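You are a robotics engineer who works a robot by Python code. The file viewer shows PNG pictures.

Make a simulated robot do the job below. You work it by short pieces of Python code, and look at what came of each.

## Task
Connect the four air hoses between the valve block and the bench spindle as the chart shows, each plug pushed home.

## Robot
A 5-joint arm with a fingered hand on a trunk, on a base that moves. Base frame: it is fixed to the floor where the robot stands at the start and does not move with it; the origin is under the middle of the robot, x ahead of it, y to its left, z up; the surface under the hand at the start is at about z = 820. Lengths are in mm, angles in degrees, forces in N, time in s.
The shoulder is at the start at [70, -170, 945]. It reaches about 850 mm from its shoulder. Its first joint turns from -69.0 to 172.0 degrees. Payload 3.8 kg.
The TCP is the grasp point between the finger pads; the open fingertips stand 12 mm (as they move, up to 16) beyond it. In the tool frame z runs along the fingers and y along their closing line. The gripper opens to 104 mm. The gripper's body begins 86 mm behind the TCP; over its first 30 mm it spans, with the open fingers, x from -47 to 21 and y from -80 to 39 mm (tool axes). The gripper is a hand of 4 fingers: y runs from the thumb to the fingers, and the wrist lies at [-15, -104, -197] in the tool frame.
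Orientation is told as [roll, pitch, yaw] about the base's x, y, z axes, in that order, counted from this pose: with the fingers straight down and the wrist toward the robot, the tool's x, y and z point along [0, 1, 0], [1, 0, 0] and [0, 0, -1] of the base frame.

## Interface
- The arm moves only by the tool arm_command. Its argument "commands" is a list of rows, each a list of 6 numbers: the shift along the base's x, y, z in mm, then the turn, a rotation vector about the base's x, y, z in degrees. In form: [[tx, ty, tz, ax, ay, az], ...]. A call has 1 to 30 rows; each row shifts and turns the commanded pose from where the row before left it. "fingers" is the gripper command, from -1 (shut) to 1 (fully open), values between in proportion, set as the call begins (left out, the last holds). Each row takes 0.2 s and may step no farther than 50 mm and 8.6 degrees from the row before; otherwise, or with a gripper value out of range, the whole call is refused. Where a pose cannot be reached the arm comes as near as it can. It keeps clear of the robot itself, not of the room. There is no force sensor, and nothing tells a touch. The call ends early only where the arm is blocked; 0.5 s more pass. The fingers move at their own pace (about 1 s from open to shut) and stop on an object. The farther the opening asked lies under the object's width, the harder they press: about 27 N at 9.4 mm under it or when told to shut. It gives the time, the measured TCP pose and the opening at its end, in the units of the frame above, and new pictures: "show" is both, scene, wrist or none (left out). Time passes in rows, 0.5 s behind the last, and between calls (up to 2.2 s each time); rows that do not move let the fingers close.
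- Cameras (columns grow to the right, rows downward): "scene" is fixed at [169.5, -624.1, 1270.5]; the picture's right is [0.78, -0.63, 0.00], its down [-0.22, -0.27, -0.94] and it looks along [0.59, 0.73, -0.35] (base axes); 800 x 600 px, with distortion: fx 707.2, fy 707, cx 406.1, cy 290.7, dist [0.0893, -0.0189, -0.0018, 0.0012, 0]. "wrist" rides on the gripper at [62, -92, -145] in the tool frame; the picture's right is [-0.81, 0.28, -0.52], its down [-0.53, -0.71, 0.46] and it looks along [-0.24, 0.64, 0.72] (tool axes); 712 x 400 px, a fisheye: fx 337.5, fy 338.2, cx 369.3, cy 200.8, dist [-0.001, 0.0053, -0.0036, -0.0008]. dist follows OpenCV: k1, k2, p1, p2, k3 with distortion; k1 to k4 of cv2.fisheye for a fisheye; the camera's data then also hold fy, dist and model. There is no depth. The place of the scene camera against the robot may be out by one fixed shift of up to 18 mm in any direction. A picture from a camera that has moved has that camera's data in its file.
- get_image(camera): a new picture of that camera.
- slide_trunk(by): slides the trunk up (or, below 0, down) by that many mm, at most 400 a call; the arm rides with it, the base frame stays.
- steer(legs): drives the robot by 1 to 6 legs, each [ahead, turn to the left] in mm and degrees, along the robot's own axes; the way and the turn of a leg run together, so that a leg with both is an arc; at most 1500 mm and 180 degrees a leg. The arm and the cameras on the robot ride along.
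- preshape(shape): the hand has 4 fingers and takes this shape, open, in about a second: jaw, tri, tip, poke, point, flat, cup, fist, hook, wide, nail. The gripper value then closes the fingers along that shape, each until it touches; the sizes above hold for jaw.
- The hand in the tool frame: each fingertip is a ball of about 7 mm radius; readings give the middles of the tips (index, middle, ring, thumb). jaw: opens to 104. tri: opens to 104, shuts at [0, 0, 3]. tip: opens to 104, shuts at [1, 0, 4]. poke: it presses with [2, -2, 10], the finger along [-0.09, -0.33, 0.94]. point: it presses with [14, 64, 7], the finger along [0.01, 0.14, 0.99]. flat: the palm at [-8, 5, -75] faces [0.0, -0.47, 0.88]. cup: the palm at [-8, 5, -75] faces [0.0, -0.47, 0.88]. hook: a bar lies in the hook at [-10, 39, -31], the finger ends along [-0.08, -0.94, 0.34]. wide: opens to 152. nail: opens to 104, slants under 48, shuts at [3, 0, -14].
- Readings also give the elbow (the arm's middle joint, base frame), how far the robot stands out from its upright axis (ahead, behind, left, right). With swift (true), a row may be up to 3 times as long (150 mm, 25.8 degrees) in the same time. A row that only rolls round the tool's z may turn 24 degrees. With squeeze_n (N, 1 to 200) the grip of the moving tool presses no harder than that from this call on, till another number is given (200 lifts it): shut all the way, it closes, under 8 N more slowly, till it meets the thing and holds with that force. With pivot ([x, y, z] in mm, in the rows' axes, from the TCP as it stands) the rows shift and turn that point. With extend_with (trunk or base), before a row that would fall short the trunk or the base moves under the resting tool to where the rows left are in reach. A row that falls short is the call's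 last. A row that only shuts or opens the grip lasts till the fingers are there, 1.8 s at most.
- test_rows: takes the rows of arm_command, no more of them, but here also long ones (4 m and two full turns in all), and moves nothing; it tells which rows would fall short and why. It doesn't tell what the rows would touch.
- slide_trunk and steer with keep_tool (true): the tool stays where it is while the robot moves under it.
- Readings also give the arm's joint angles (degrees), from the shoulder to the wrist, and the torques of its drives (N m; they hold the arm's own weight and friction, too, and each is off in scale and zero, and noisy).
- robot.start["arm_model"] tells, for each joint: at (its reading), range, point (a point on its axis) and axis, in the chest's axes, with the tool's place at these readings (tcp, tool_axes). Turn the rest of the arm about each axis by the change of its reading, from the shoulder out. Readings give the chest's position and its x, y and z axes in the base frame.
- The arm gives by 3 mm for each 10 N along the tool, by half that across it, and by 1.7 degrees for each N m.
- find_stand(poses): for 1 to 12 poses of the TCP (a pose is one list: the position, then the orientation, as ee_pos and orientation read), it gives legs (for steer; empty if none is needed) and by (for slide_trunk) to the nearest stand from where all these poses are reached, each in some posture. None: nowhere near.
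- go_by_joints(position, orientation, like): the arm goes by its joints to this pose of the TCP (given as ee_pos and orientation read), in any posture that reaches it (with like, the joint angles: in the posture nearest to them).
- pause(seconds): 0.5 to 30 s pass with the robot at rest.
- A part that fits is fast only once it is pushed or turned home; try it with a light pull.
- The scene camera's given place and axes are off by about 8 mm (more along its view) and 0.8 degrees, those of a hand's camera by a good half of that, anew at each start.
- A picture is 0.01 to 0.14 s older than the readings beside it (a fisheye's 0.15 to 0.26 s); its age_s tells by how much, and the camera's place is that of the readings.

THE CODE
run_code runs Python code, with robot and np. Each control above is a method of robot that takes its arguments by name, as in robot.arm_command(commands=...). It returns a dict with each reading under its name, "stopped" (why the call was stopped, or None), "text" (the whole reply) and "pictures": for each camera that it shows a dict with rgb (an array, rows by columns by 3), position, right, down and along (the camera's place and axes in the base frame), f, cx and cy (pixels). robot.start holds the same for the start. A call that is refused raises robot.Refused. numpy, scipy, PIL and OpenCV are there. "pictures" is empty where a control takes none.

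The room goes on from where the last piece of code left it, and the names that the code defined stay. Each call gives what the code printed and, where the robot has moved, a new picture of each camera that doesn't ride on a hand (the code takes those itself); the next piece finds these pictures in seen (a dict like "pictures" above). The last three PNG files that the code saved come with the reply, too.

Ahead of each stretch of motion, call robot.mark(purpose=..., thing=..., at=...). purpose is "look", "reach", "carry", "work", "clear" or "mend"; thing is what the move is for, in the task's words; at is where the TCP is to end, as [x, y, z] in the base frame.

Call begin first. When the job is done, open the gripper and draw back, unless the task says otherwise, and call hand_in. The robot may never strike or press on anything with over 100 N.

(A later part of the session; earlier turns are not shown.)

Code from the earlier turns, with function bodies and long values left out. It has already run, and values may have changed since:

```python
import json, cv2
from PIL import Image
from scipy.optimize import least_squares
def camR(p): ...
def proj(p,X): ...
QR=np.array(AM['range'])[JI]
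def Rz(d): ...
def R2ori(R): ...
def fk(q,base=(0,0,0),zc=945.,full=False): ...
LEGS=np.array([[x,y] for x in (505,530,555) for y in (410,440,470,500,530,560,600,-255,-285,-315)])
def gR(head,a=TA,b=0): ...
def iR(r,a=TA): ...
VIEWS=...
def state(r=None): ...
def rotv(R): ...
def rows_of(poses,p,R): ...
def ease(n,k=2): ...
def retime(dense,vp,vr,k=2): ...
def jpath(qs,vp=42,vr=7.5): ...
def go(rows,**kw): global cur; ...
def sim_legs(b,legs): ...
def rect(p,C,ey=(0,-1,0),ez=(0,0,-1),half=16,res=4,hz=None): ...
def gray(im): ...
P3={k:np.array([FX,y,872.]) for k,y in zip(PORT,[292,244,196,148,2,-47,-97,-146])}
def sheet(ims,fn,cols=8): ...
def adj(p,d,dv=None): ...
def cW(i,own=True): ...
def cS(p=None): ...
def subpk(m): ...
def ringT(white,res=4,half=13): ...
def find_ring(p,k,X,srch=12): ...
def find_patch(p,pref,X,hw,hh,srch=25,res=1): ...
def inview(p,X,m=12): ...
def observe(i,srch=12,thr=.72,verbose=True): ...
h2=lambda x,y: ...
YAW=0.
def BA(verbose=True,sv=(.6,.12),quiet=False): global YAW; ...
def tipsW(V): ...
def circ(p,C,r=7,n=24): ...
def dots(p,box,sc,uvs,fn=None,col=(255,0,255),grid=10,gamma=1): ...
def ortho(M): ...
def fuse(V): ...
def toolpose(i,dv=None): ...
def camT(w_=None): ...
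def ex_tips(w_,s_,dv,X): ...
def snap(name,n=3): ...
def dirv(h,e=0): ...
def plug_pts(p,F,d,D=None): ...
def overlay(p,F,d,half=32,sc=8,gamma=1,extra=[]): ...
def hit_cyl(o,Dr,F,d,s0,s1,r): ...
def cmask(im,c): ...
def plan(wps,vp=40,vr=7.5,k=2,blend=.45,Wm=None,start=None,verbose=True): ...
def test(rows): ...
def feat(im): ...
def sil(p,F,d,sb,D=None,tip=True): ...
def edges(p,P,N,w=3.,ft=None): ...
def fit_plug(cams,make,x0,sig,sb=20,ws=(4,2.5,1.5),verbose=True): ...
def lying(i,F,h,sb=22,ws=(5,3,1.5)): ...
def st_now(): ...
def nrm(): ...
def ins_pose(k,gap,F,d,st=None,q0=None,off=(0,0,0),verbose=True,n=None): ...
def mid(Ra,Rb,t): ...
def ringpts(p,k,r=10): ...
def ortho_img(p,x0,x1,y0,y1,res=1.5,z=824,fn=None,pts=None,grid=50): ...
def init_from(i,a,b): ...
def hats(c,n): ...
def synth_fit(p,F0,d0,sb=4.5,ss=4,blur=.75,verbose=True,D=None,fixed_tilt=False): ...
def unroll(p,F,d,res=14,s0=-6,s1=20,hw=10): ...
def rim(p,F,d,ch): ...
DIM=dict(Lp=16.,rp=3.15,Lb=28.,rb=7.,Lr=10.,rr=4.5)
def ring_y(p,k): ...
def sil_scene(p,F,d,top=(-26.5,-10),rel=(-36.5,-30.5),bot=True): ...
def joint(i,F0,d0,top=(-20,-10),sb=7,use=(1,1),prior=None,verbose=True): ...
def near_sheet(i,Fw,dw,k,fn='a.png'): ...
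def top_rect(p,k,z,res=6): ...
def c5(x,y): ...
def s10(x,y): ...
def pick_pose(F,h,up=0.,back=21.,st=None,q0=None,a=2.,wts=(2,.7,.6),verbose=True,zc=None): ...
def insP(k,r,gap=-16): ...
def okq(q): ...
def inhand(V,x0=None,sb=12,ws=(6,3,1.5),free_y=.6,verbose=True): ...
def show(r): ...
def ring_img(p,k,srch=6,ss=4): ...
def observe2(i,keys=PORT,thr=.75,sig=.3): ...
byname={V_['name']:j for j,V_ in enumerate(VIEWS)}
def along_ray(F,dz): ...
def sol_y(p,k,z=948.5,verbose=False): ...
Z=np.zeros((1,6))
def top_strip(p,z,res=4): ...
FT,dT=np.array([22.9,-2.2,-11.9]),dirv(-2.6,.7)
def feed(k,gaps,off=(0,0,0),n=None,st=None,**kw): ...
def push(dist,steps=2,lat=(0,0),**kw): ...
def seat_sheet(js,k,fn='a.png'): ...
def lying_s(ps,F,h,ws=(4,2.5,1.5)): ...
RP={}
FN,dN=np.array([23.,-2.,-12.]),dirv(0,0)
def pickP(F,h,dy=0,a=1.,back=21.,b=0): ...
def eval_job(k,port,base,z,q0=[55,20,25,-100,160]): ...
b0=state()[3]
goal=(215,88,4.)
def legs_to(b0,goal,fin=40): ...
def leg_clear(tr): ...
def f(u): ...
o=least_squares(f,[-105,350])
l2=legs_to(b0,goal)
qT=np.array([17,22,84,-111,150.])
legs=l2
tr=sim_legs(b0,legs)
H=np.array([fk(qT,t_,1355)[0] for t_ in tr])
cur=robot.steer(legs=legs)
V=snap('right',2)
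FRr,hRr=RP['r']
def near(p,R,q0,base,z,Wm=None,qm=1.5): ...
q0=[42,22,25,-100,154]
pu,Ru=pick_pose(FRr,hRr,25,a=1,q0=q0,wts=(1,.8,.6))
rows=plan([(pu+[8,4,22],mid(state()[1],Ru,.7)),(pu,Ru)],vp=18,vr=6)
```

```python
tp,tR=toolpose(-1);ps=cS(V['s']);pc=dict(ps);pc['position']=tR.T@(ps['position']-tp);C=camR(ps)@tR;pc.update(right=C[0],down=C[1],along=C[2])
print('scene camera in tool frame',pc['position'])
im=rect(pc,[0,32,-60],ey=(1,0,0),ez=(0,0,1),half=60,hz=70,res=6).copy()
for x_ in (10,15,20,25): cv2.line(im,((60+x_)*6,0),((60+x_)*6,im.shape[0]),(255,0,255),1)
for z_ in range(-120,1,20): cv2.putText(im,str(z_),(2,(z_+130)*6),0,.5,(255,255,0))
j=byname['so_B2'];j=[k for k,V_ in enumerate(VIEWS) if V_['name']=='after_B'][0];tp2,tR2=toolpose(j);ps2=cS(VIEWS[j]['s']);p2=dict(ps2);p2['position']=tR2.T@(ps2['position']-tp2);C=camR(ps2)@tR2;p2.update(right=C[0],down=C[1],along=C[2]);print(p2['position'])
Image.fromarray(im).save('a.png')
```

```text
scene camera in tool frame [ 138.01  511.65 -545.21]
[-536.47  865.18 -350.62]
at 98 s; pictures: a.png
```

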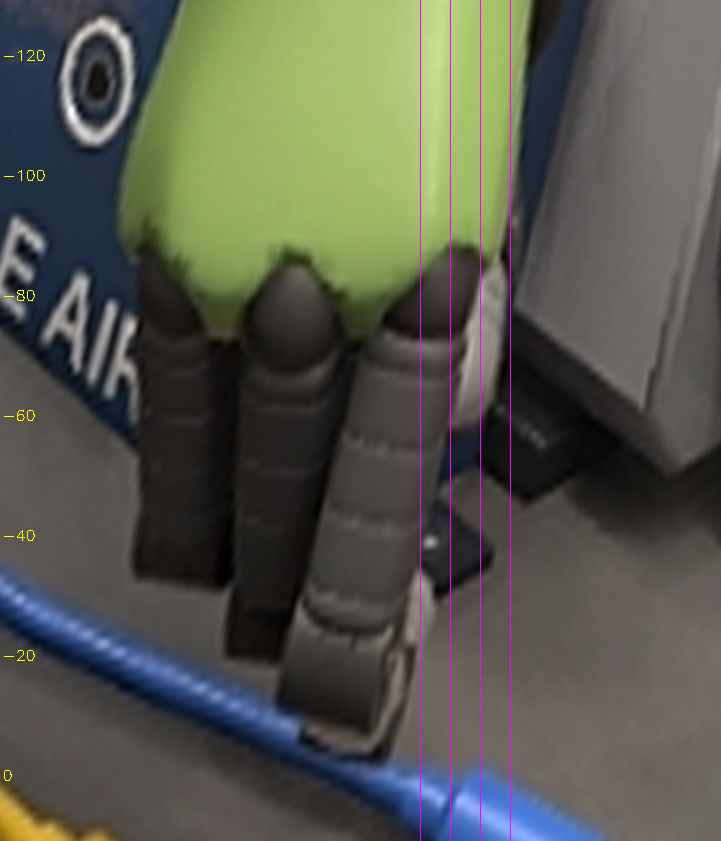

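```python
cur=robot.slide_trunk(by=30);show(cur)
BACK=23.2
for up in (0,22): pu,Ru=pick_pose(FRr,hRr,up,back=BACK,a=1,q0=q0,wts=(2.5,.8,.45))
def audit(step=4):
    L=plan.last
    for (pp,RR),q_ in list(zip(L['dense'],L['qs']))[::step]+[(L['dense'][-1],L['qs'][-1])]:
        K=pp+np.array([[2,20,-14],[2,-21,-15],[1,43,-15],[-1,-40,-16],[2,51,-36],[-12,33,-28],[-30,33,-30],[13,35,-72]])@RR.T
        print(pp.round(),R2ori(RR).round(),q_.round(),'low %.0f xmax %.0f'%(K[:,2].min()-8,K[:,0].max()+8))
rows=plan([(pu+[8,4,26],mid(state()[1],Ru,.7)),(pu,Ru)],vp=18,vr=6);test(rows);audit()
```

```text
t 98.6 stop None p [728.7, -260.8, 912.9] o [14.5, 18.1, -146.2] w 26.2 tips [[1.1, 20.6, -13.4], [2.6, -20.7, -14.6]] 
 q [  17.2   22.1   84.2 -111.6  149.9] tau [ 9.66  7.32  5.59 -0.4  -0.18] chest [225.2, 89.3, 1385.0] base [225.6, 89.4, 5.3]
pick pose [ 671.93 -286.77  814.14] pos err 0.01 rot err (roll,tilt,yaw) [-0.19  1.07 -2.18] q [  33.64   20.47   32.95 -102.03  154.65]
pick pose [ 671.93 -287.06  836.12] pos err 0.01 rot err (roll,tilt,yaw) [-0.26  1.98 -3.96] q [  29.34   21.08   45.07 -109.38  153.82]
rows 8 max err [0.07 2.9 ] end err [0.   0.13] q end [  29.02   21.12   45.83 -109.9   153.84] qmin [  17.2    21.12   45.83 -113.5   149.9 ] qmax [  29.02   22.1    84.2  -109.9   153.84]
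every row is in reach
fingertips at the last pose, as now bent (base frame): [[653.0, -293.0, 850.0], [672.0, -274.0, 883.0], [671.0, -258.0, 890.0], [692.0, -282.0, 851.0]]
[ 729. -261.  913.] [  15.   18. -146.] [  17.   22.   84. -112.  150.] low 906 xmax 762
[ 711. -269.  894.] [  11.   13. -151.] [  19.   22.   78. -113.  151.] low 891 xmax 748
[ 693. -277.  875.] [  10.    9. -155.] [  19.   22.   73. -113.  153.] low 875 xmax 732
[ 681. -283.  861.] [   8.    6. -158.] [  21.   22.   66. -113.  153.] low 864 xmax 723
[ 676. -285.  849.] [   5.    2. -161.] [  25.   21.   56. -113.  153.] low 855 xmax 721
[ 675. -286.  845.] [   4.    1. -162.] [  26.   21.   53. -112.  154.] low 851 xmax 720
[ 673. -286.  841.] [   4.    0. -163.] [  28.   21.   49. -111.  154.] low 846 xmax 719
[ 672. -287.  836.] [   3.   -0. -164.] [  29.   21.   46. -110.  154.] low 842 xmax 718
[ 672. -287.  836.] [   3.   -0. -164.] [  29.   21.   46. -110.  154.] low 842 xmax 718
at 99 s; pictures: scene
```

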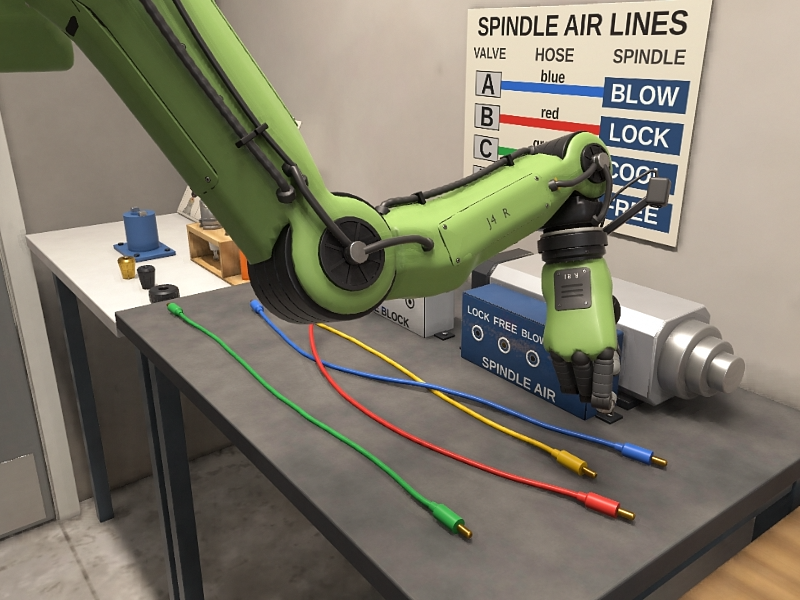

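```python
go(np.vstack([rows,Z]))
V=snap('pre_rR',3);i=len(VIEWS)-1
F2,h2_=lying(-1,FRr,hRr,14);F3,h3=lying_s(cS(V['s']),FRr,hRr) if False else (FRr,hRr);print('scene said',FRr,hRr)
tp,tR=toolpose(i);u=proj(cS(),tp)
sheet([dots(cW(i),(270,160,440,340),4,[plug_pts(cW(i),F2,dirv(h2_))]),dots(cS(V['s']),(u[0]-75,u[1]-70,u[0]+75,u[1]+50),6,[circ(cS(),t) for t in tipsW(V)[[0,3]]]+[plug_pts(cS(),F2,dirv(h2_))])],'a.png',2)
```

```text
t 100.6 stop None p [671.4, -287.1, 836.4] o [2.9, -0.3, -163.6] w 26.2 tips [[1.1, 20.6, -13.4], [2.6, -20.7, -14.6]] 
 q [  29.1   21.2   45.8 -109.8  153.6] tau [10.59  6.97  4.76 -0.8  -0.12] chest [225.4, 89.5, 1384.9] base [225.6, 89.4, 5.3]
 NOTE ["joints allow a turn about the tool's z of: [0.0, 0.0]"]
fit [ 679.64 -311.42  -73.49] rms px 0.345
scene said [ 678.77 -310.58  827.3 ] -77.69366041939986
at 101 s; pictures: scene, a.png
```

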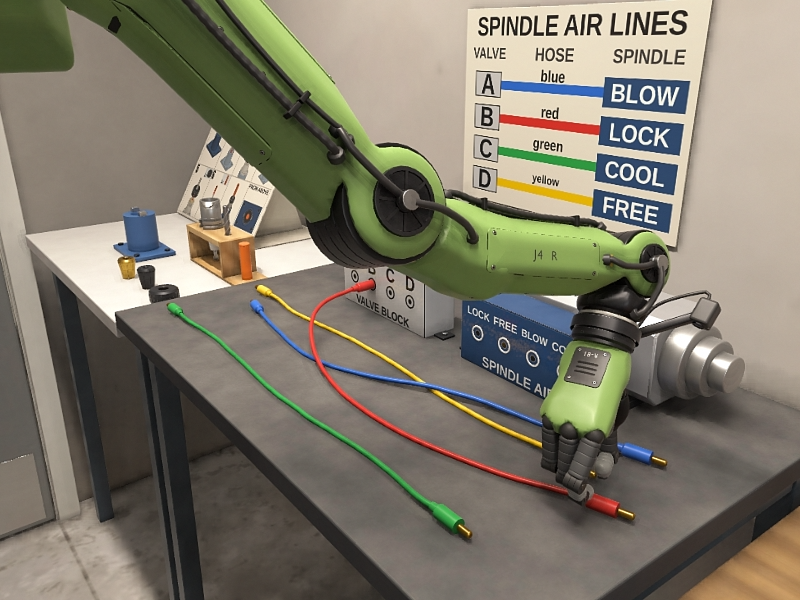

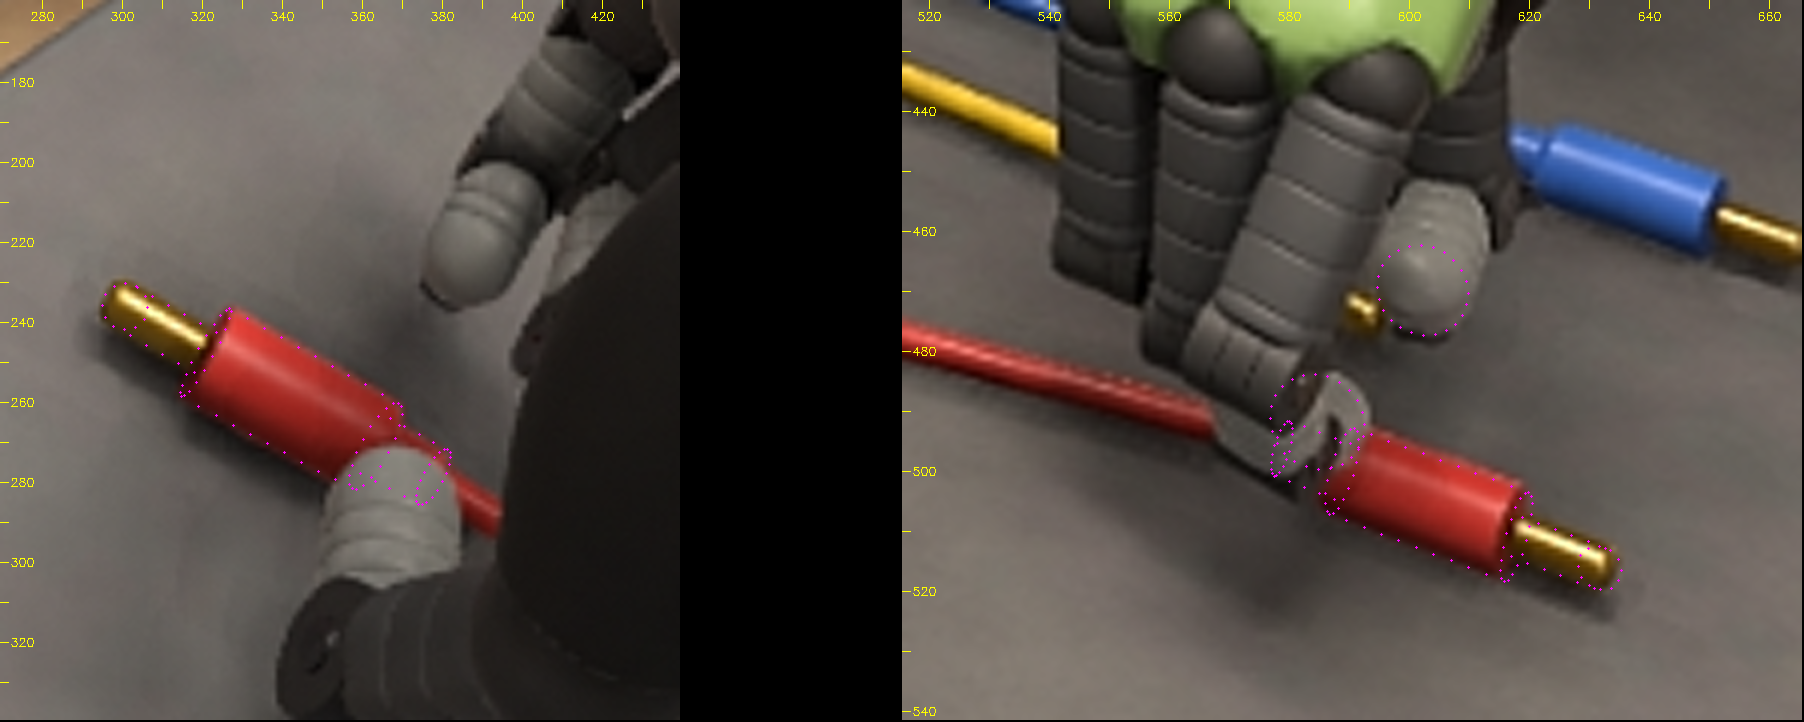

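```python
import inspect
print(state())
print(st_now())
print(len(VIEWS),[v.get('name') for v in VIEWS])
print(F2,h2_,BACK,FN,dN)
```

```text
(array([ 671.4, -287.1,  836.4]), array([[ 0.28, -0.96,  0.01],
       [-0.96, -0.28, -0.05],
       [ 0.05,  0.01, -1.  ]]), array([  29.1,   21.2,   45.8, -109.8,  153.6]), (225.4, 89.5, np.float64(5.290398172257016)), 1384.9)
(array([ 672.04, -286.29,  836.15]), array([[ 0.28, -0.96,  0.01],
       [-0.96, -0.28, -0.05],
       [ 0.05,  0.01, -1.  ]]), array([  29.1,   21.2,   45.8, -109.8,  153.6]), (225.4, 89.5, np.float64(5.290398172257016)), 1384.9)
36 ['start', 'fold', 'up', 'left', 'pre_bL', 'at_bL', 'shut_bL', 'shut2_bL', 'so_A', 'dropped', 'nail_open', 'pre_rL', 'at_rL', 'shut_rL', 'lift_rL', 'lift2_rL', 'mid_rL', 'so_B', 'near_B', 'in_B', 'drop2', 'pre_rL2', 'at_rL2', 'shut_rL2', 'lift_rL2', 'so_B2', 'near_B2', 'in_B2', 'home_B', 'home2_B', 'home3_B', 'pull_B', 'pull2_B', 'after_B', 'right', 'pre_rR']
[ 679.64 -311.42  827.  ] -73.48849926101781 23.2 [ 23.  -2. -12.] [1. 0. 0.]
at 101 s; pictures: none, as the robot has not moved
```

```python
V=VIEWS[-1]
Image.fromarray(V['p']['rgb']).resize((1424,800),Image.BICUBIC).save('a.png')
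Image.fromarray(V['s']['rgb']).resize((1200,900),Image.BICUBIC).save('b.png')
sheet([overlay(cW(-1),F2,dirv(h2_),half=40,sc=8)],'c.png',1)
pp,RR=pick_pose(F2,-74.5,-0.5,back=BACK,a=1,q0=q0,wts=(2.5,.8,.45),st=st_now())
rows=plan([(pp,RR)],vp=11,k=1,start=st_now());audit();print(rows);test(rows)
print(tipsW(V),V['r']['fingertips'])
```

```text
pick pose [ 671.5  -287.78  813.66] pos err 0.0 rot err (roll,tilt,yaw) [-0.06  0.31 -0.66] q [  32.97   20.65   34.08 -102.17  152.78]
rows 4 max err [0.   0.14] end err [0.   0.09] q end [  32.9    20.8    34.45 -102.52  152.65] qmin [  29.1    20.8    34.45 -109.8   152.65] qmax [  32.9    21.2    45.8  -102.52  153.6 ]
[ 672. -286.  836.] [   3.   -0. -164.] [  29.   21.   46. -110.  154.] low 842 xmax 718
[ 672. -287.  829.] [   3.   -0. -164.] [  30.   21.   43. -108.  153.] low 835 xmax 718
[ 672. -287.  822.] [   2.   -0. -164.] [  31.   21.   39. -106.  153.] low 828 xmax 718
[ 672. -288.  815.] [   1.   -0. -164.] [  33.   21.   35. -103.  153.] low 821 xmax 718
[ 671. -288.  814.] [   1.   -0. -164.] [  33.   21.   34. -103.  153.] low 820 xmax 718
[[-0.09 -0.25 -3.75  0.24  0.07 -0.03]
 [-0.18 -0.5  -7.5   0.52  0.12 -0.08]
 [-0.18 -0.5  -7.5   0.57  0.08 -0.11]
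 [-0.09 -0.25 -3.75  0.31  0.02 -0.06]]
every row is in reach
fingertips at the last pose, as now bent (base frame): [[652.0, -295.0, 827.0], [672.0, -277.0, 861.0], [671.0, -261.0, 868.0], [692.0, -284.0, 829.0]]
[[ 652.48 -292.52  849.7 ]
 [ 673.12 -274.18  882.32]
 [ 670.77 -257.61  889.09]
 [ 692.5  -282.21  850.74]] [[1.1, 20.6, -13.4], [-9.0, -4.2, -46.7], [-25.2, -6.6, -54.3], [2.6, -20.7, -14.6]]
at 101 s; pictures: scene, a.png, b.png, c.png
```

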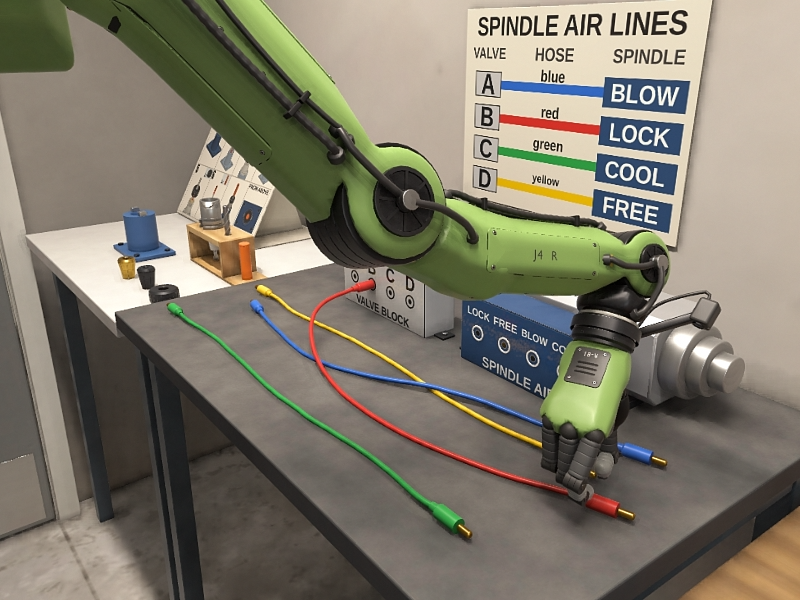

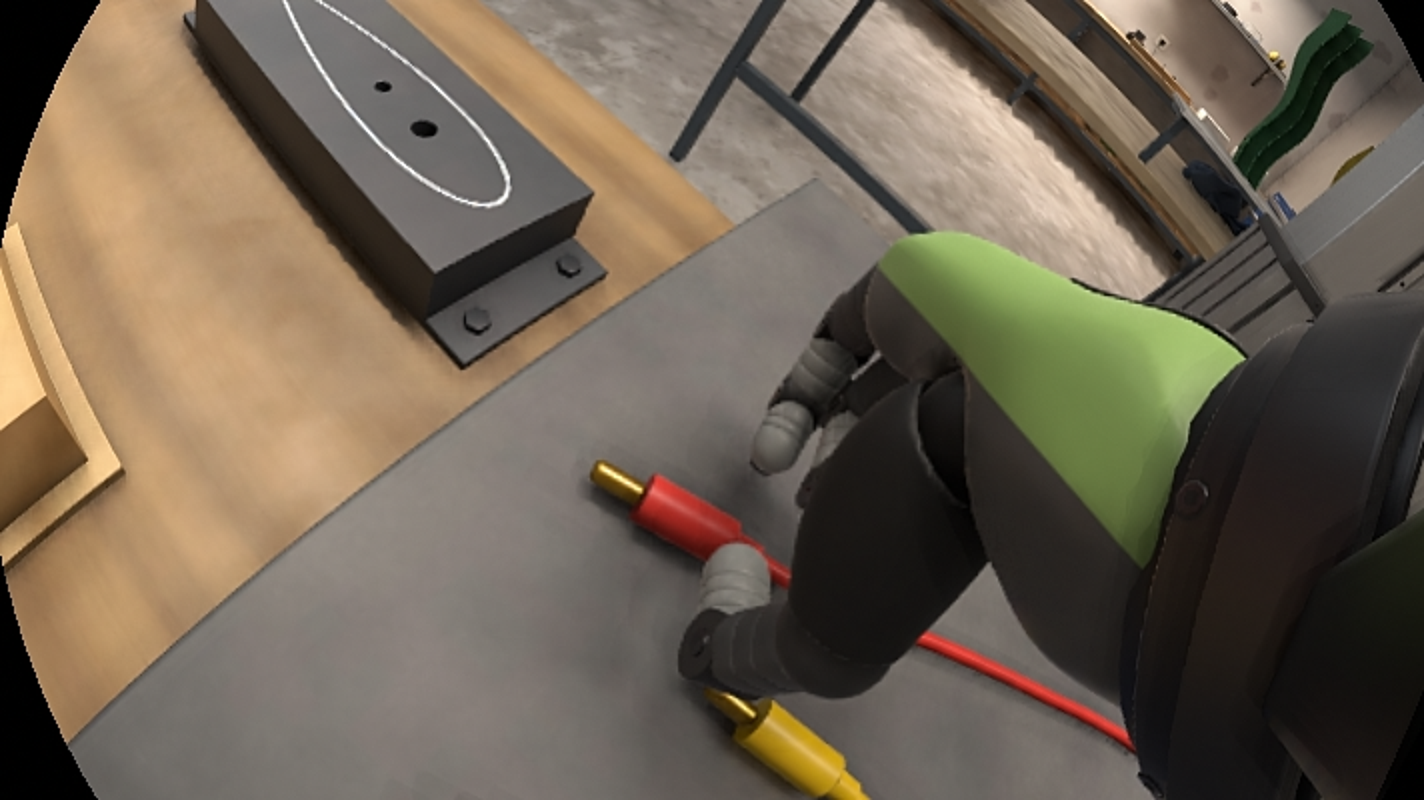

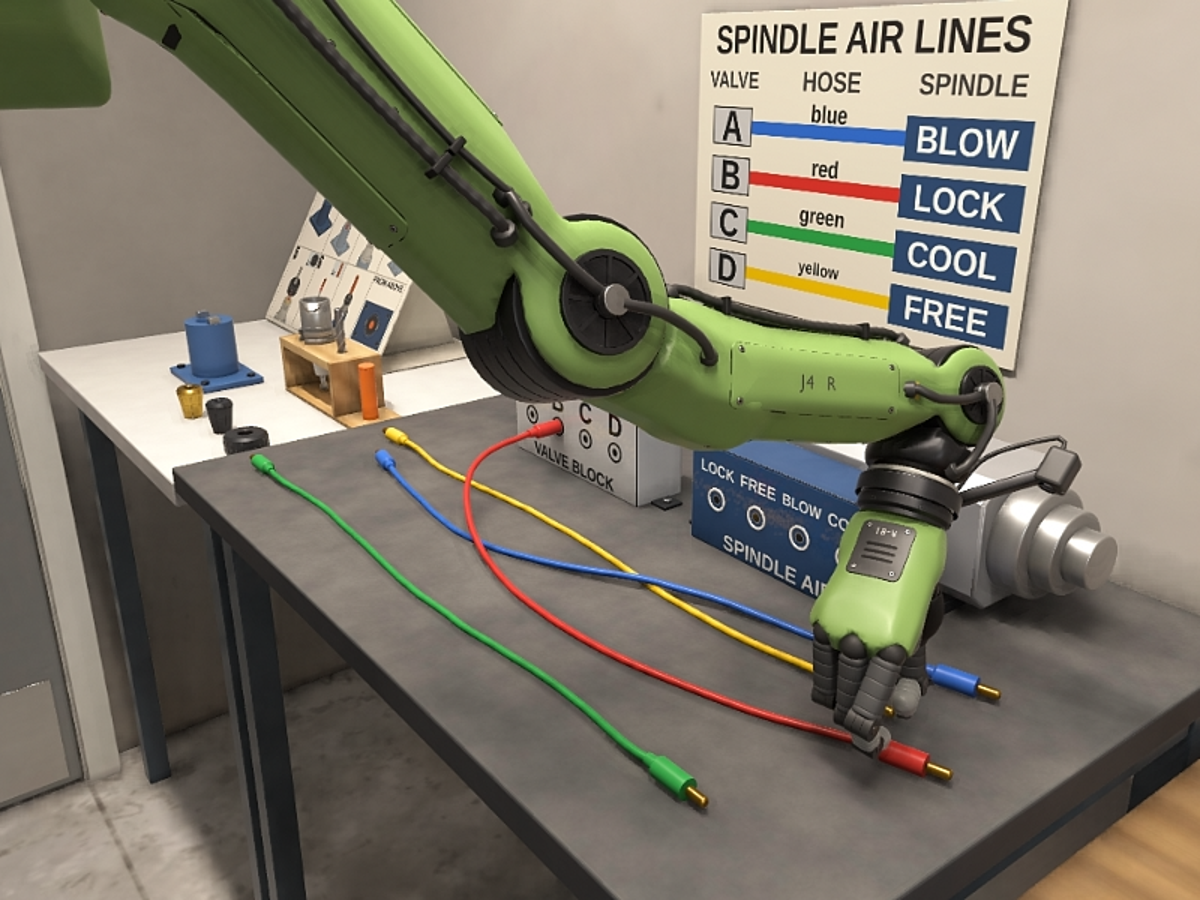

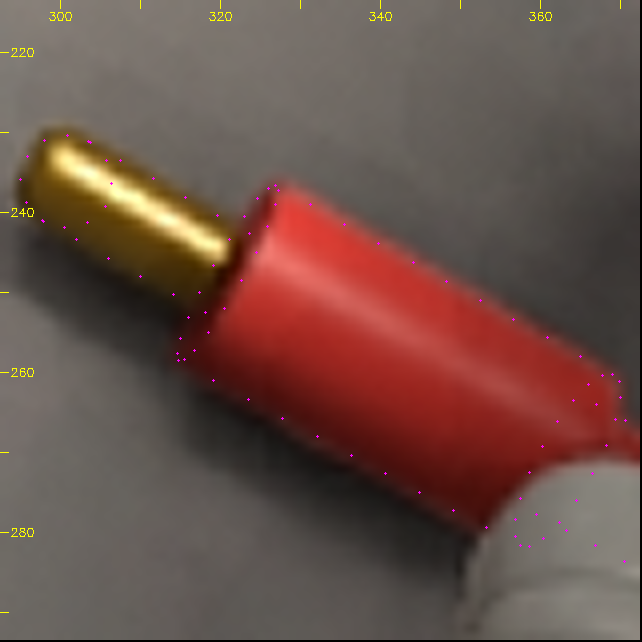

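```python
robot.mark(purpose='reach',thing='red hose, spindle-end plug',at=pp.round().tolist())
r=go(np.vstack([rows,Z]))
V=snap('at_rR');print(tipsW(V))
F3,h3=lying(-1,F2,h2_);tp,tR=toolpose(-1);print(F3,h3,'in tool',tR.T@(F3-tp),tR.T@dirv(h3))
sheet([overlay(cW(-1),F3,dirv(h3),half=70,sc=5)],'a.png',1)
```

```text
t 101.7 stop None p [670.1, -288.5, 813.2] o [1.5, -0.2, -163.9] w 26.3 tips [[1.1, 20.6, -13.4], [2.6, -20.7, -14.6]] 
 q [  32.7   20.8   34.7 -102.6  152.8] tau [10.94  6.2   4.53 -0.74 -0.17] chest [225.2, 89.5, 1385.0] base [225.6, 89.4, 5.3]
 NOTE ["joints allow a turn about the tool's z of: [0.0, 0.0]"]
[[ 650.49 -294.79  826.4 ]
 [ 671.4  -277.42  859.36]
 [ 669.21 -261.    866.55]
 [ 690.6  -284.82  827.52]]
fit [ 679.17 -310.79  -73.11] rms px 0.41
[ 679.17 -310.79  827.  ] -73.1117585814902 in tool [ 24.4   -2.55 -13.48] [ 1.   -0.02  0.03]
at 102 s; pictures: scene, a.png
```

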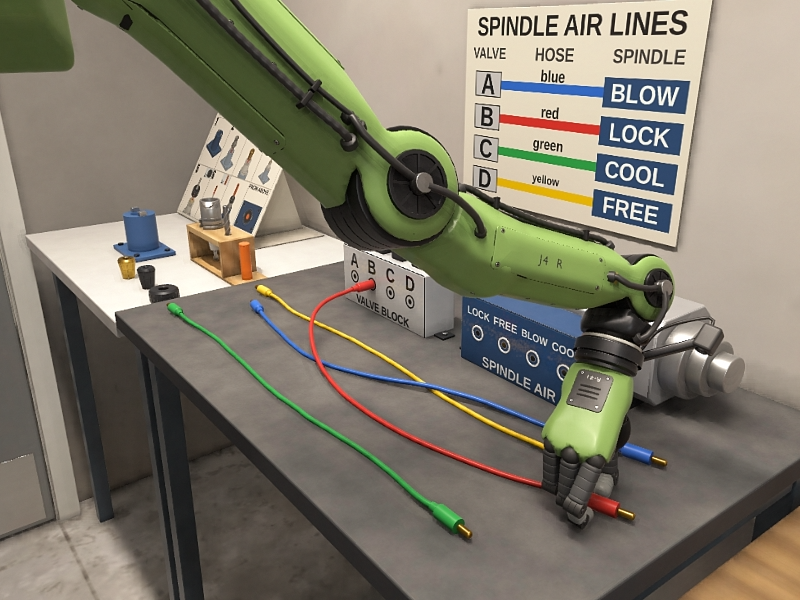

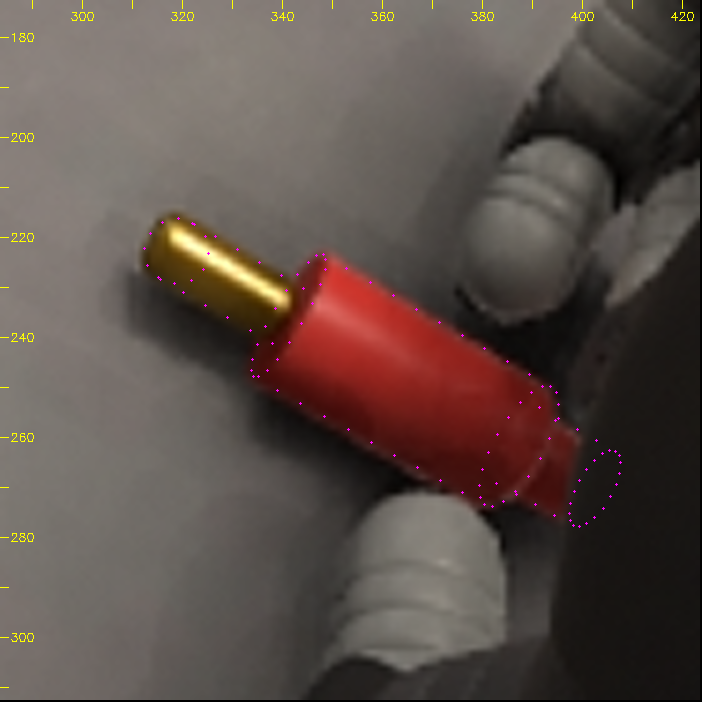

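```python
r=go([[0]*6]*2,fingers=-1,squeeze_n=5)
V=snap('shut_rR')
x,F,d,p=inhand(V,[24.4,-2,-13,0,0]);print(F,d)
sheet([overlay(p,F,d,half=70,sc=5)],'a.png',1)
pso,Rso=ins_pose('LOCK',45,F,d,q0=[30,-5,70,-100,85])
for g in (5,-20): ins_pose('LOCK',g,F,d,q0=[30,-5,70,-100,85])
p0_,R0_=st_now()[:2]
wps=[(p0_+[0,0,30],R0_),(np.array([660,-230,900.]),mid(R0_,Rso,.22)),(np.array([660,-90,915.]),mid(R0_,Rso,.68)),(pso+[-22,-8,10],mid(R0_,Rso,.98)),(pso,Rso)]
rows=plan(wps,vp=20,vr=6,start=st_now());audit()
```

```text
t 103.4 stop None p [670.0, -288.6, 813.0] o [1.5, -0.2, -163.9] w 9.3 tips [[4.6, 11.3, -13.1], [2.1, -14.3, -14.5]] 
 q [  32.7   20.8   34.6 -102.5  152.8] tau [11.43  6.81  4.61 -0.6  -0.13] chest [225.0, 89.6, 1385.0] base [225.6, 89.4, 5.3]
 NOTE ["joints allow a turn about the tool's z of: [0.0, 0.0]"]
fit [ 25.53  -1.73 -15.39  -2.18  -0.25] rms px 0.355
[ 25.53  -2.57 -15.48] [ 1.   -0.04 -0.  ]
ins LOCK 45 [712.59  10.92 856.96] err 0.0 q [  13.72   -1.19   85.56 -100.67   98.42] roll 38.0
ins LOCK 5 [752.58   9.93 856.89] err 0.0 q [ 20.9   -0.7   75.19 -97.53  98.39] roll 37.5
ins LOCK -20 [777.57   9.32 856.85] err 0.0 q [ 25.72  -0.43  67.66 -94.86  98.33] roll 37.2
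rows 43 max err [ 4.55 79.81] end err [0. 0.] q end [  13.72   -1.19   85.56 -100.67   98.42] qmin [  10.81   -1.19   16.   -113.5    45.51] qmax [  49.86   21.65   91.32 -100.67  152.89]
[ 670. -288.  813.] [   1.   -0. -164.] [  33.   21.   35. -102.  153.] low 819 xmax 716
[ 670. -288.  820.] [   2.   -1. -164.] [  32.   21.   38. -105.  153.] low 826 xmax 716
[ 670. -288.  827.] [   2.   -1. -164.] [  31.   21.   41. -107.  153.] low 834 xmax 716
[ 670. -286.  842.] [   2.   -1. -163.] [  29.   21.   46. -112.  153.] low 848 xmax 716
[ 668. -276.  854.] [  -5.   -6. -164.] [  37.   21.   34. -113.  148.] low 858 xmax 716
[ 666. -266.  864.] [ -10.   -9. -163.] [  42.   21.   25. -113.  145.] low 866 xmax 715
[ 665. -256.  874.] [ -14.  -10. -162.] [  46.   21.   18. -113.  142.] low 874 xmax 714
[ 662. -217.  896.] [ -51.   17. -123.] [  48.   21.   16. -113.   82.] low 884 xmax 700
[ 662. -182.  902.] [ -59.   31. -111.] [  49.   18.   16. -113.   63.] low 878 xmax 718
[ 663. -158.  905.] [ -62.   39. -106.] [  49.   15.   16. -113.   55.] low 875 xmax 726
[ 663. -123.  907.] [-65.  47. -99.] [  50.   12.   16. -113.   46.] low 871 xmax 735
[671. -62. 898.] [ -62.   40. -103.] [  50.    6.   16. -113.   62.] low 867 xmax 737
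[679. -34. 885.] [ -55.   25. -114.] [  50.    3.   16. -113.   86.] low 866 xmax 730
[685. -16. 876.] [ -50.   21. -116.] [  48.    1.   20. -113.   95.] low 861 xmax 729
[691.  -1. 868.] [ -47.   29. -109.] [  43.    0.   31. -113.   88.] low 848 xmax 741
[700.   7. 862.] [ -2.  38. -95.] [  12.   -1.   89. -103.   99.] low 840 xmax 718
[704.   8. 861.] [ -2.  38. -95.] [  12.   -1.   88. -102.   99.] low 838 xmax 722
[708.   9. 859.] [ -2.  38. -94.] [  13.   -1.   87. -102.   99.] low 837 xmax 726
[712.  11. 857.] [ -2.  38. -94.] [  14.   -1.   86. -101.   98.] low 835 xmax 730
[713.  11. 857.] [ -2.  38. -94.] [  14.   -1.   86. -101.   98.] low 834 xmax 731
at 103 s; pictures: scene, a.png
```

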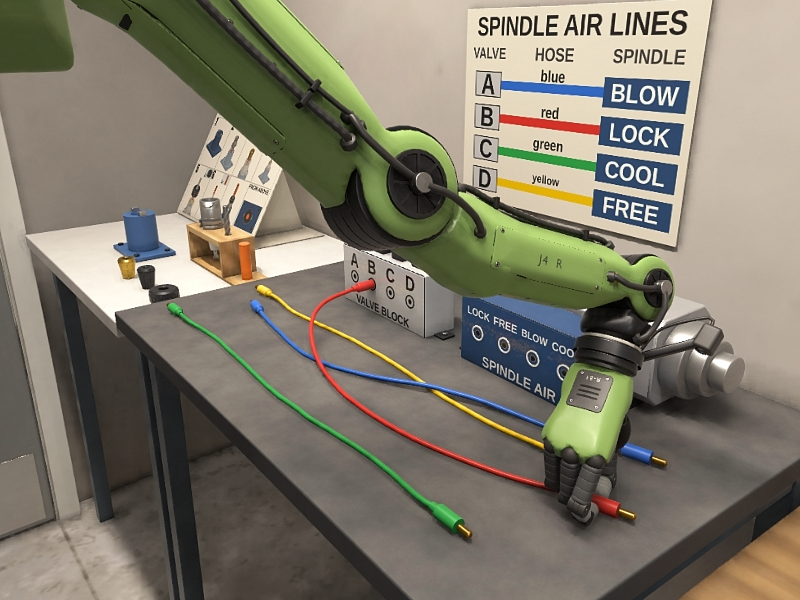

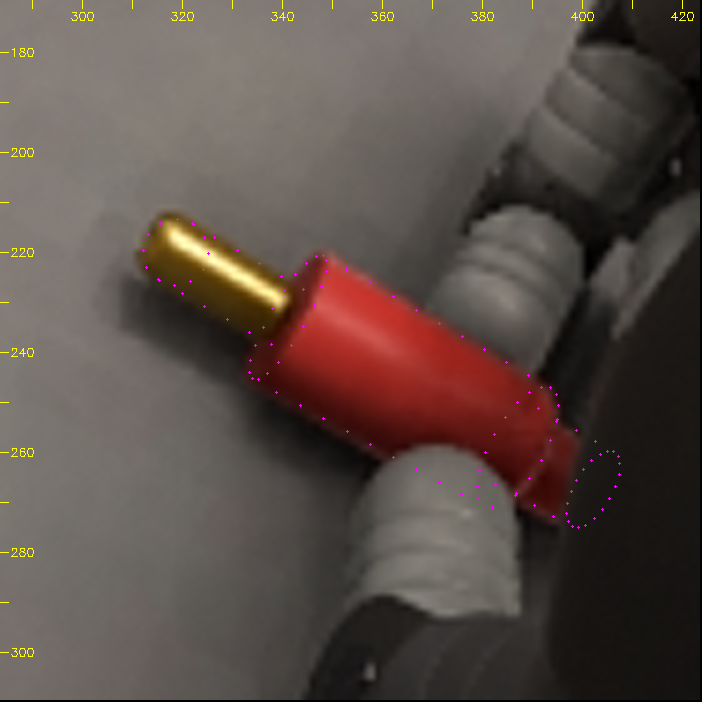

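```python
def jplan(qs,vp=20,vr=6,k=2,start=None,blend=.45,verbose=True):
    p,R,q,base,z=start or state()
    pf,Rf=fk(q,base,z);base=(base[0]+(p-pf)[0],base[1]+(p-pf)[1],base[2]);z=z+(p-pf)[2]
    X=[np.array(q,float)]+[np.array(a,float) for a in qs];n=len(X);lin=lambda a,b,t:a+(b-a)*t;pts=[];a=X[0]
    for i in range(1,n-1):
        l0=np.linalg.norm(X[i]-X[i-1])+1e-6;l1=np.linalg.norm(X[i+1]-X[i])+1e-6;d=blend*min(l0,l1)
        b=lin(X[i],X[i-1],d/l0);c=lin(X[i],X[i+1],d/l1)
        pts+=[lin(a,b,t) for t in np.linspace(0,1,10)[:-1]]+[lin(lin(b,X[i],t),lin(X[i],c,t),t) for t in np.linspace(0,1,7)[:-1]];a=c
    pts+=[lin(a,X[-1],t) for t in np.linspace(0,1,14)]
    dense=[fk(x,base,z) for x in pts];rows=rows_of(retime(dense,vp,vr,k),p,dense[0][1])
    plan.last=dict(dense=dense,qs=np.array(pts),base=base,z=z)
    if verbose: print('rows',len(rows))
    return rows
def insq(k,gap,F,d,st=None,q0=[15,-5,80,-100,95],off=(0,0,0),n=None):
    p,R,q,base,z=st or st_now();pf,Rf=fk(q,base,z);dp=p-pf;n=nrm() if n is None else n
    tgt=P3[k]+np.array(off)-(gap+DIM['Lp'])*n
    def res(qq):
        pp,RR=fk(qq,base,z);return np.r_[pp+dp+RR@F-tgt,np.degrees(RR@d-n)]
    lo,hi=QR[:,0]+1.5,QR[:,1]-1.5;lo[2]=13
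    o=least_squares(res,np.clip(q0,lo+.01,hi-.01),bounds=(lo,hi));print('insq',k,gap,o.x,'err',np.abs(o.fun).max().round(2));return o.x
def audit2(step=4,F=None):
    L=plan.last;F=FT if F is None else F
    for (pp,RR),q_ in list(zip(L['dense'],L['qs']))[::step]+[(L['dense'][-1],L['qs'][-1])]:
        K=pp+np.array([[2,20,-14],[2,-21,-15],[1,43,-15],[-1,-40,-16],[2,51,-36],[-12,33,-28],[-30,33,-30],[13,35,-72]])@RR.T
        d_=RR[:,0];print(pp.round(),'pin',(pp+RR@(F+[16,0,0])).round(),'head %.0f el %.0f'%(h2(d_[0],d_[1]) if 0 else np.degrees(np.arctan2(d_[1],d_[0])),np.degrees(np.arcsin(d_[2]))),q_.round(),'low %.0f'%(K[:,2].min()-8))
FT=np.array([25.3,-2.5,-13.8]);dT=dirv(-2.2,0)
qe=insq('LOCK',22,FT,dT);qd=insq('LOCK',42,FT,dT,off=(0,-22,22))
rows=jplan([[27.5,20.8,48,-111,152.5],[15.5,12,74,-112.5,126],qd,qe],start=st_now());audit2();test(rows)
```

```text
insq LOCK 22 [ 17.69  -0.82  80.21 -99.14  98.55] err 0.0
insq LOCK 42 [  14.35    1.08   89.59 -105.39   98.03] err 0.0
rows 19
[ 670. -288.  813.] pin [ 684. -327.  828.] head -74 el 1 [  33.   21.   35. -102.  153.] low 819
[ 669. -287.  817.] pin [ 683. -325.  832.] head -73 el 2 [  31.   21.   38. -105.  153.] low 824
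[ 668. -285.  822.] pin [ 682. -324.  837.] head -73 el 2 [  30.   21.   41. -107.  153.] low 829
[ 666. -276.  829.] pin [ 682. -314.  844.] head -71 el 1 [  28.   20.   48. -110.  151.] low 836
[ 668. -252.  828.] pin [ 688. -288.  840.] head -64 el -2 [  25.   19.   54. -111.  146.] low 833
[ 670. -227.  825.] pin [ 693. -263.  835.] head -58 el -5 [  22.   17.   59. -112.  141.] low 828
[ 669. -203.  824.] pin [ 696. -236.  832.] head -52 el -7 [  20.   15.   64. -112.  136.] low 825
[ 677. -129.  831.] pin [ 713. -154.  837.] head -32 el -11 [  16.   10.   76. -111.  122.] low 824
[695. -75. 849.] pin [734. -92. 856.] head -19 el -8 [  15.    6.   82. -109.  111.] low 834
[704. -50. 859.] pin [744. -64. 868.] head -12 el -6 [  15.    4.   85. -107.  106.] low 842
[712. -26. 871.] pin [753. -37. 882.] head -6 el -3 [  15.    2.   88. -106.  101.] low 852
[722.  -6. 873.] pin [764. -15. 884.] head -3 el -1 [  15.    1.   87. -103.   98.] low 851
[728.  -0. 867.] pin [769.  -9. 879.] head -3 el -1 [  16.   -0.   84. -102.   98.] low 845
[731.   4. 864.] pin [772.  -5. 875.] head -3 el -1 [  17.   -0.   83. -101.   98.] low 842
[734.   7. 860.] pin [776.  -1. 871.] head -3 el -1 [  17.   -1.   81. -100.   99.] low 838
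[736.   9. 858.] pin [777.   1. 870.] head -3 el -1 [ 18.  -1.  80. -99.  99.] low 836
every row is in reach
fingertips at the last pose, as now bent (base frame): [[740.0, -7.0, 863.0], [728.0, -20.0, 905.0], [711.0, -21.0, 913.0], [740.0, 12.0, 880.0]]
at 103 s; pictures: scene
```

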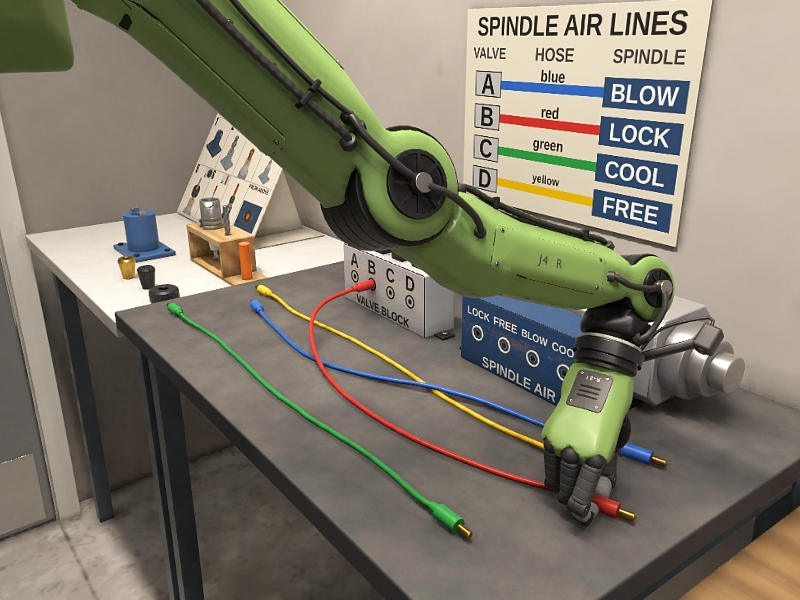

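```python
def hplan(wps,vp=20,vr=6,k=2,start=None,blend=.45,F=None,d=None,wel=1.,whd=1.):
    """wps: (plug face position, heading, elevation); the roll about the plug is free"""
    p,R,q,base,z=start or state();F=FT if F is None else F;d=dT if d is None else d
    pf,Rf=fk(q,base,z);base=(base[0]+(p-pf)[0],base[1]+(p-pf)[1],base[2]);z=z+(p-pf)[2]
    he=lambda v:np.degrees([np.arctan2(v[1],v[0]),np.arcsin(v[2])])
    X=[np.r_[p+Rf@F,he(Rf@d)]]+[np.r_[w_[0],w_[1],w_[2]] for w_ in wps];n=len(X);lin=lambda a,b,t:a+(b-a)*t;pts=[];a=X[0]
    for i in range(1,n-1):
        l0=np.linalg.norm((X[i]-X[i-1])[:3])+1e-6;l1=np.linalg.norm((X[i+1]-X[i])[:3])+1e-6;dd=blend*min(l0,l1)
        b=lin(X[i],X[i-1],dd/l0);c=lin(X[i],X[i+1],dd/l1)
        pts+=[lin(a,b,t) for t in np.linspace(0,1,10)[:-1]]+[lin(lin(b,X[i],t),lin(X[i],c,t),t) for t in np.linspace(0,1,7)[:-1]];a=c
    pts+=[lin(a,X[-1],t) for t in np.linspace(0,1,14)]
    lo,hi=QR[:,0]+1.5,QR[:,1]-1.5;lo[2]=20;qq=np.array(q,float);qs=[];er=[]
    for x in pts:
        def res(y):
            pp,RR=fk(y,base,z);e=he(RR@d)-x[3:];e[0]=(e[0]+180)%360-180
            return np.r_[(pp+RR@F-x[:3])*2,e*[whd,wel],(y-qq)*.01]
        o=least_squares(res,np.clip(qq,lo+1e-3,hi-1e-3),bounds=(lo,hi));qq=o.x;qs.append(qq);er.append([np.linalg.norm(o.fun[:3])/2,abs(o.fun[3])/whd,abs(o.fun[4])/wel])
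    dense=[fk(x,base,z) for x in qs];rows=rows_of(retime(dense,vp,vr,k),p,dense[0][1])
    plan.last=dict(dense=dense,qs=np.array(qs),base=base,z=z);print('rows',len(rows),'max err',np.max(er,0),'end',np.array(er[-1]))
    return rows
def so(k,gap,off=(0,0,0)): return P3[k]+np.array(off)-(gap+16)*nrm()
def audit2(step=4,F=None):
    L=plan.last;F=FT if F is None else F
    for (pp,RR),q_ in list(zip(L['dense'],L['qs']))[::step]+[(L['dense'][-1],L['qs'][-1])]:
        K=pp+np.array([[2,20,-14],[2,-21,-15],[1,43,-15],[-1,-40,-16],[2,51,-36],[-12,33,-28],[-30,33,-30],[13,35,-72]])@RR.T
        d_=RR@dT;ro=np.degrees(np.arctan2(-RR[2,1],-RR[2,2]))
        print(pp.round(),'pin',(pp+RR@(F+[16,0,0])).round(),'head %.0f el %.0f roll %.0f'%(np.degrees(np.arctan2(d_[1],d_[0])),np.degrees(np.arcsin(d_[2])),ro),q_.round(),'low %.0f'%(K[:,2].min()-8))
p0_,R0_=st_now()[:2];F0=p0_+R0_@FT
rows=hplan([(F0+[0,2,28],-74,1),(np.array([700,-215,880.]),-48,0),(np.array([725,-80,892.]),-14,0),(so('LOCK',40,(0,-14,12)),YAW-1,0),(so('LOCK',22),YAW,0)],start=st_now(),wel=.4,whd=.5);audit2();test(rows)
```

```text
rows 20 max err [0.09 0.98 3.97] end [0. 0. 0.]
[ 670. -288.  813.] pin [ 684. -327.  828.] head -72 el 1 roll -0 [  33.   21.   35. -102.  153.] low 819
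[ 670. -288.  820.] pin [ 684. -327.  834.] head -72 el 1 roll -1 [  33.   21.   36. -104.  153.] low 826
[ 670. -287.  827.] pin [ 683. -326.  841.] head -73 el 1 roll -2 [  33.   21.   36. -106.  153.] low 833
[ 670. -284.  839.] pin [ 684. -322.  853.] head -73 el 1 roll -3 [  32.   21.   40. -110.  153.] low 845
[ 673. -270.  845.] pin [ 688. -309.  860.] head -70 el 1 roll -1 [  28.   20.   50. -113.  152.] low 851
[ 676. -254.  848.] pin [ 693. -290.  865.] head -64 el 5 roll 6 [  20.   19.   67. -113.  151.] low 851
[ 679. -237.  853.] pin [ 698. -272.  870.] head -59 el 4 roll 9 [  17.   18.   74. -113.  148.] low 853
[ 686. -181.  866.] pin [ 714. -212.  881.] head -44 el 1 roll 16 [  13.   15.   85. -113.  136.] low 860
[ 691. -141.  872.] pin [ 724. -167.  885.] head -34 el -0 roll 22 [  12.   12.   90. -112.  127.] low 862
[ 695. -116.  874.] pin [ 730. -139.  887.] head -27 el -0 roll 25 [  11.   10.   92. -111.  121.] low 862
[699. -88. 877.] pin [ 736. -107.  890.] head -19 el -0 roll 28 [  11.    8.   93. -109.  115.] low 862
[707. -49. 876.] pin [746. -63. 888.] head -11 el 0 roll 32 [  12.    4.   92. -107.  107.] low 858
[711. -31. 874.] pin [751. -43. 886.] head -7 el 0 roll 34 [  13.    3.   90. -105.  104.] low 854
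[714. -20. 872.] pin [754. -31. 884.] head -5 el 0 roll 35 [  13.    2.   89. -104.  102.] low 852
[718.  -8. 870.] pin [759. -17. 882.] head -3 el 0 roll 36 [  14.    1.   88. -103.  100.] low 849
[726.   2. 865.] pin [767.  -7. 876.] head -2 el 0 roll 37 [  16.   -0.   84. -101.   99.] low 843
[729.   4. 863.] pin [770.  -4. 874.] head -2 el 0 roll 37 [  16.   -0.   83. -101.   99.] low 841
[732.   7. 861.] pin [773.  -2. 872.] head -1 el 0 roll 37 [  17.   -1.   82. -100.   99.] low 839
[735.   9. 859.] pin [776.   0. 870.] head -1 el 0 roll 38 [ 18.  -1.  81. -99.  99.] low 836
[736.   9. 858.] pin [777.   1. 870.] head -1 el 0 roll 38 [ 18.  -1.  80. -99.  99.] low 836
every row is in reach
fingertips at the last pose, as now bent (base frame): [[740.0, -7.0, 863.0], [728.0, -19.0, 905.0], [711.0, -21.0, 914.0], [740.0, 12.0, 880.0]]
at 103 s; pictures: scene
```

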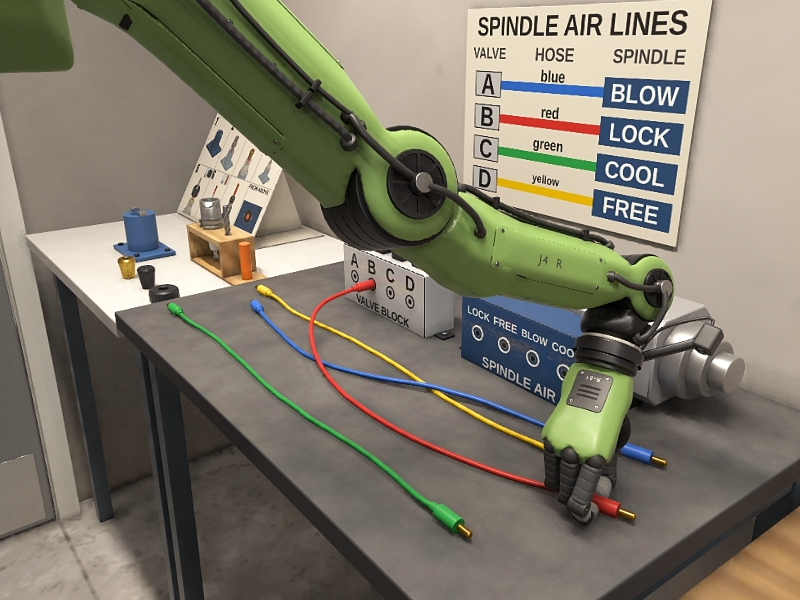

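```python
robot.mark(purpose='carry',thing='red hose plug to the LOCK port',at=[778,9,857])
r=go(np.vstack([rows,Z]),squeeze_n=10)
V=snap('so_LOCK')
x,F,d,p=inhand(V,[25.3,-2,-14,-2,0]);print(F,d)
sheet([overlay(p,F,d,half=70,sc=5)],'a.png',1)
Image.fromarray(V['p']['rgb']).resize((1424,800),Image.BICUBIC).save('b.png')
```

```text
t 107.9 stop None p [737.0, 10.3, 860.0] o [-1.8, 37.7, -94.1] w 7.9 tips [[4.9, 10.1, -12.1], [2.1, -14.3, -14.5]] 
 q [ 17.7  -1.   80.3 -99.2  98.7] tau [ 9.67  0.25  5.98 -0.22 -0.11] chest [225.1, 89.6, 1384.9] base [225.6, 89.4, 5.3]
 NOTE ["joints allow a turn about the tool's z of: [0.0, -20.0]"]
fit [ 25.56  -1.72 -14.04  -3.3    1.09] rms px 0.225
[ 25.56  -2.99 -13.62] [ 1.   -0.06  0.02]
at 109 s; pictures: scene, a.png, b.png
```

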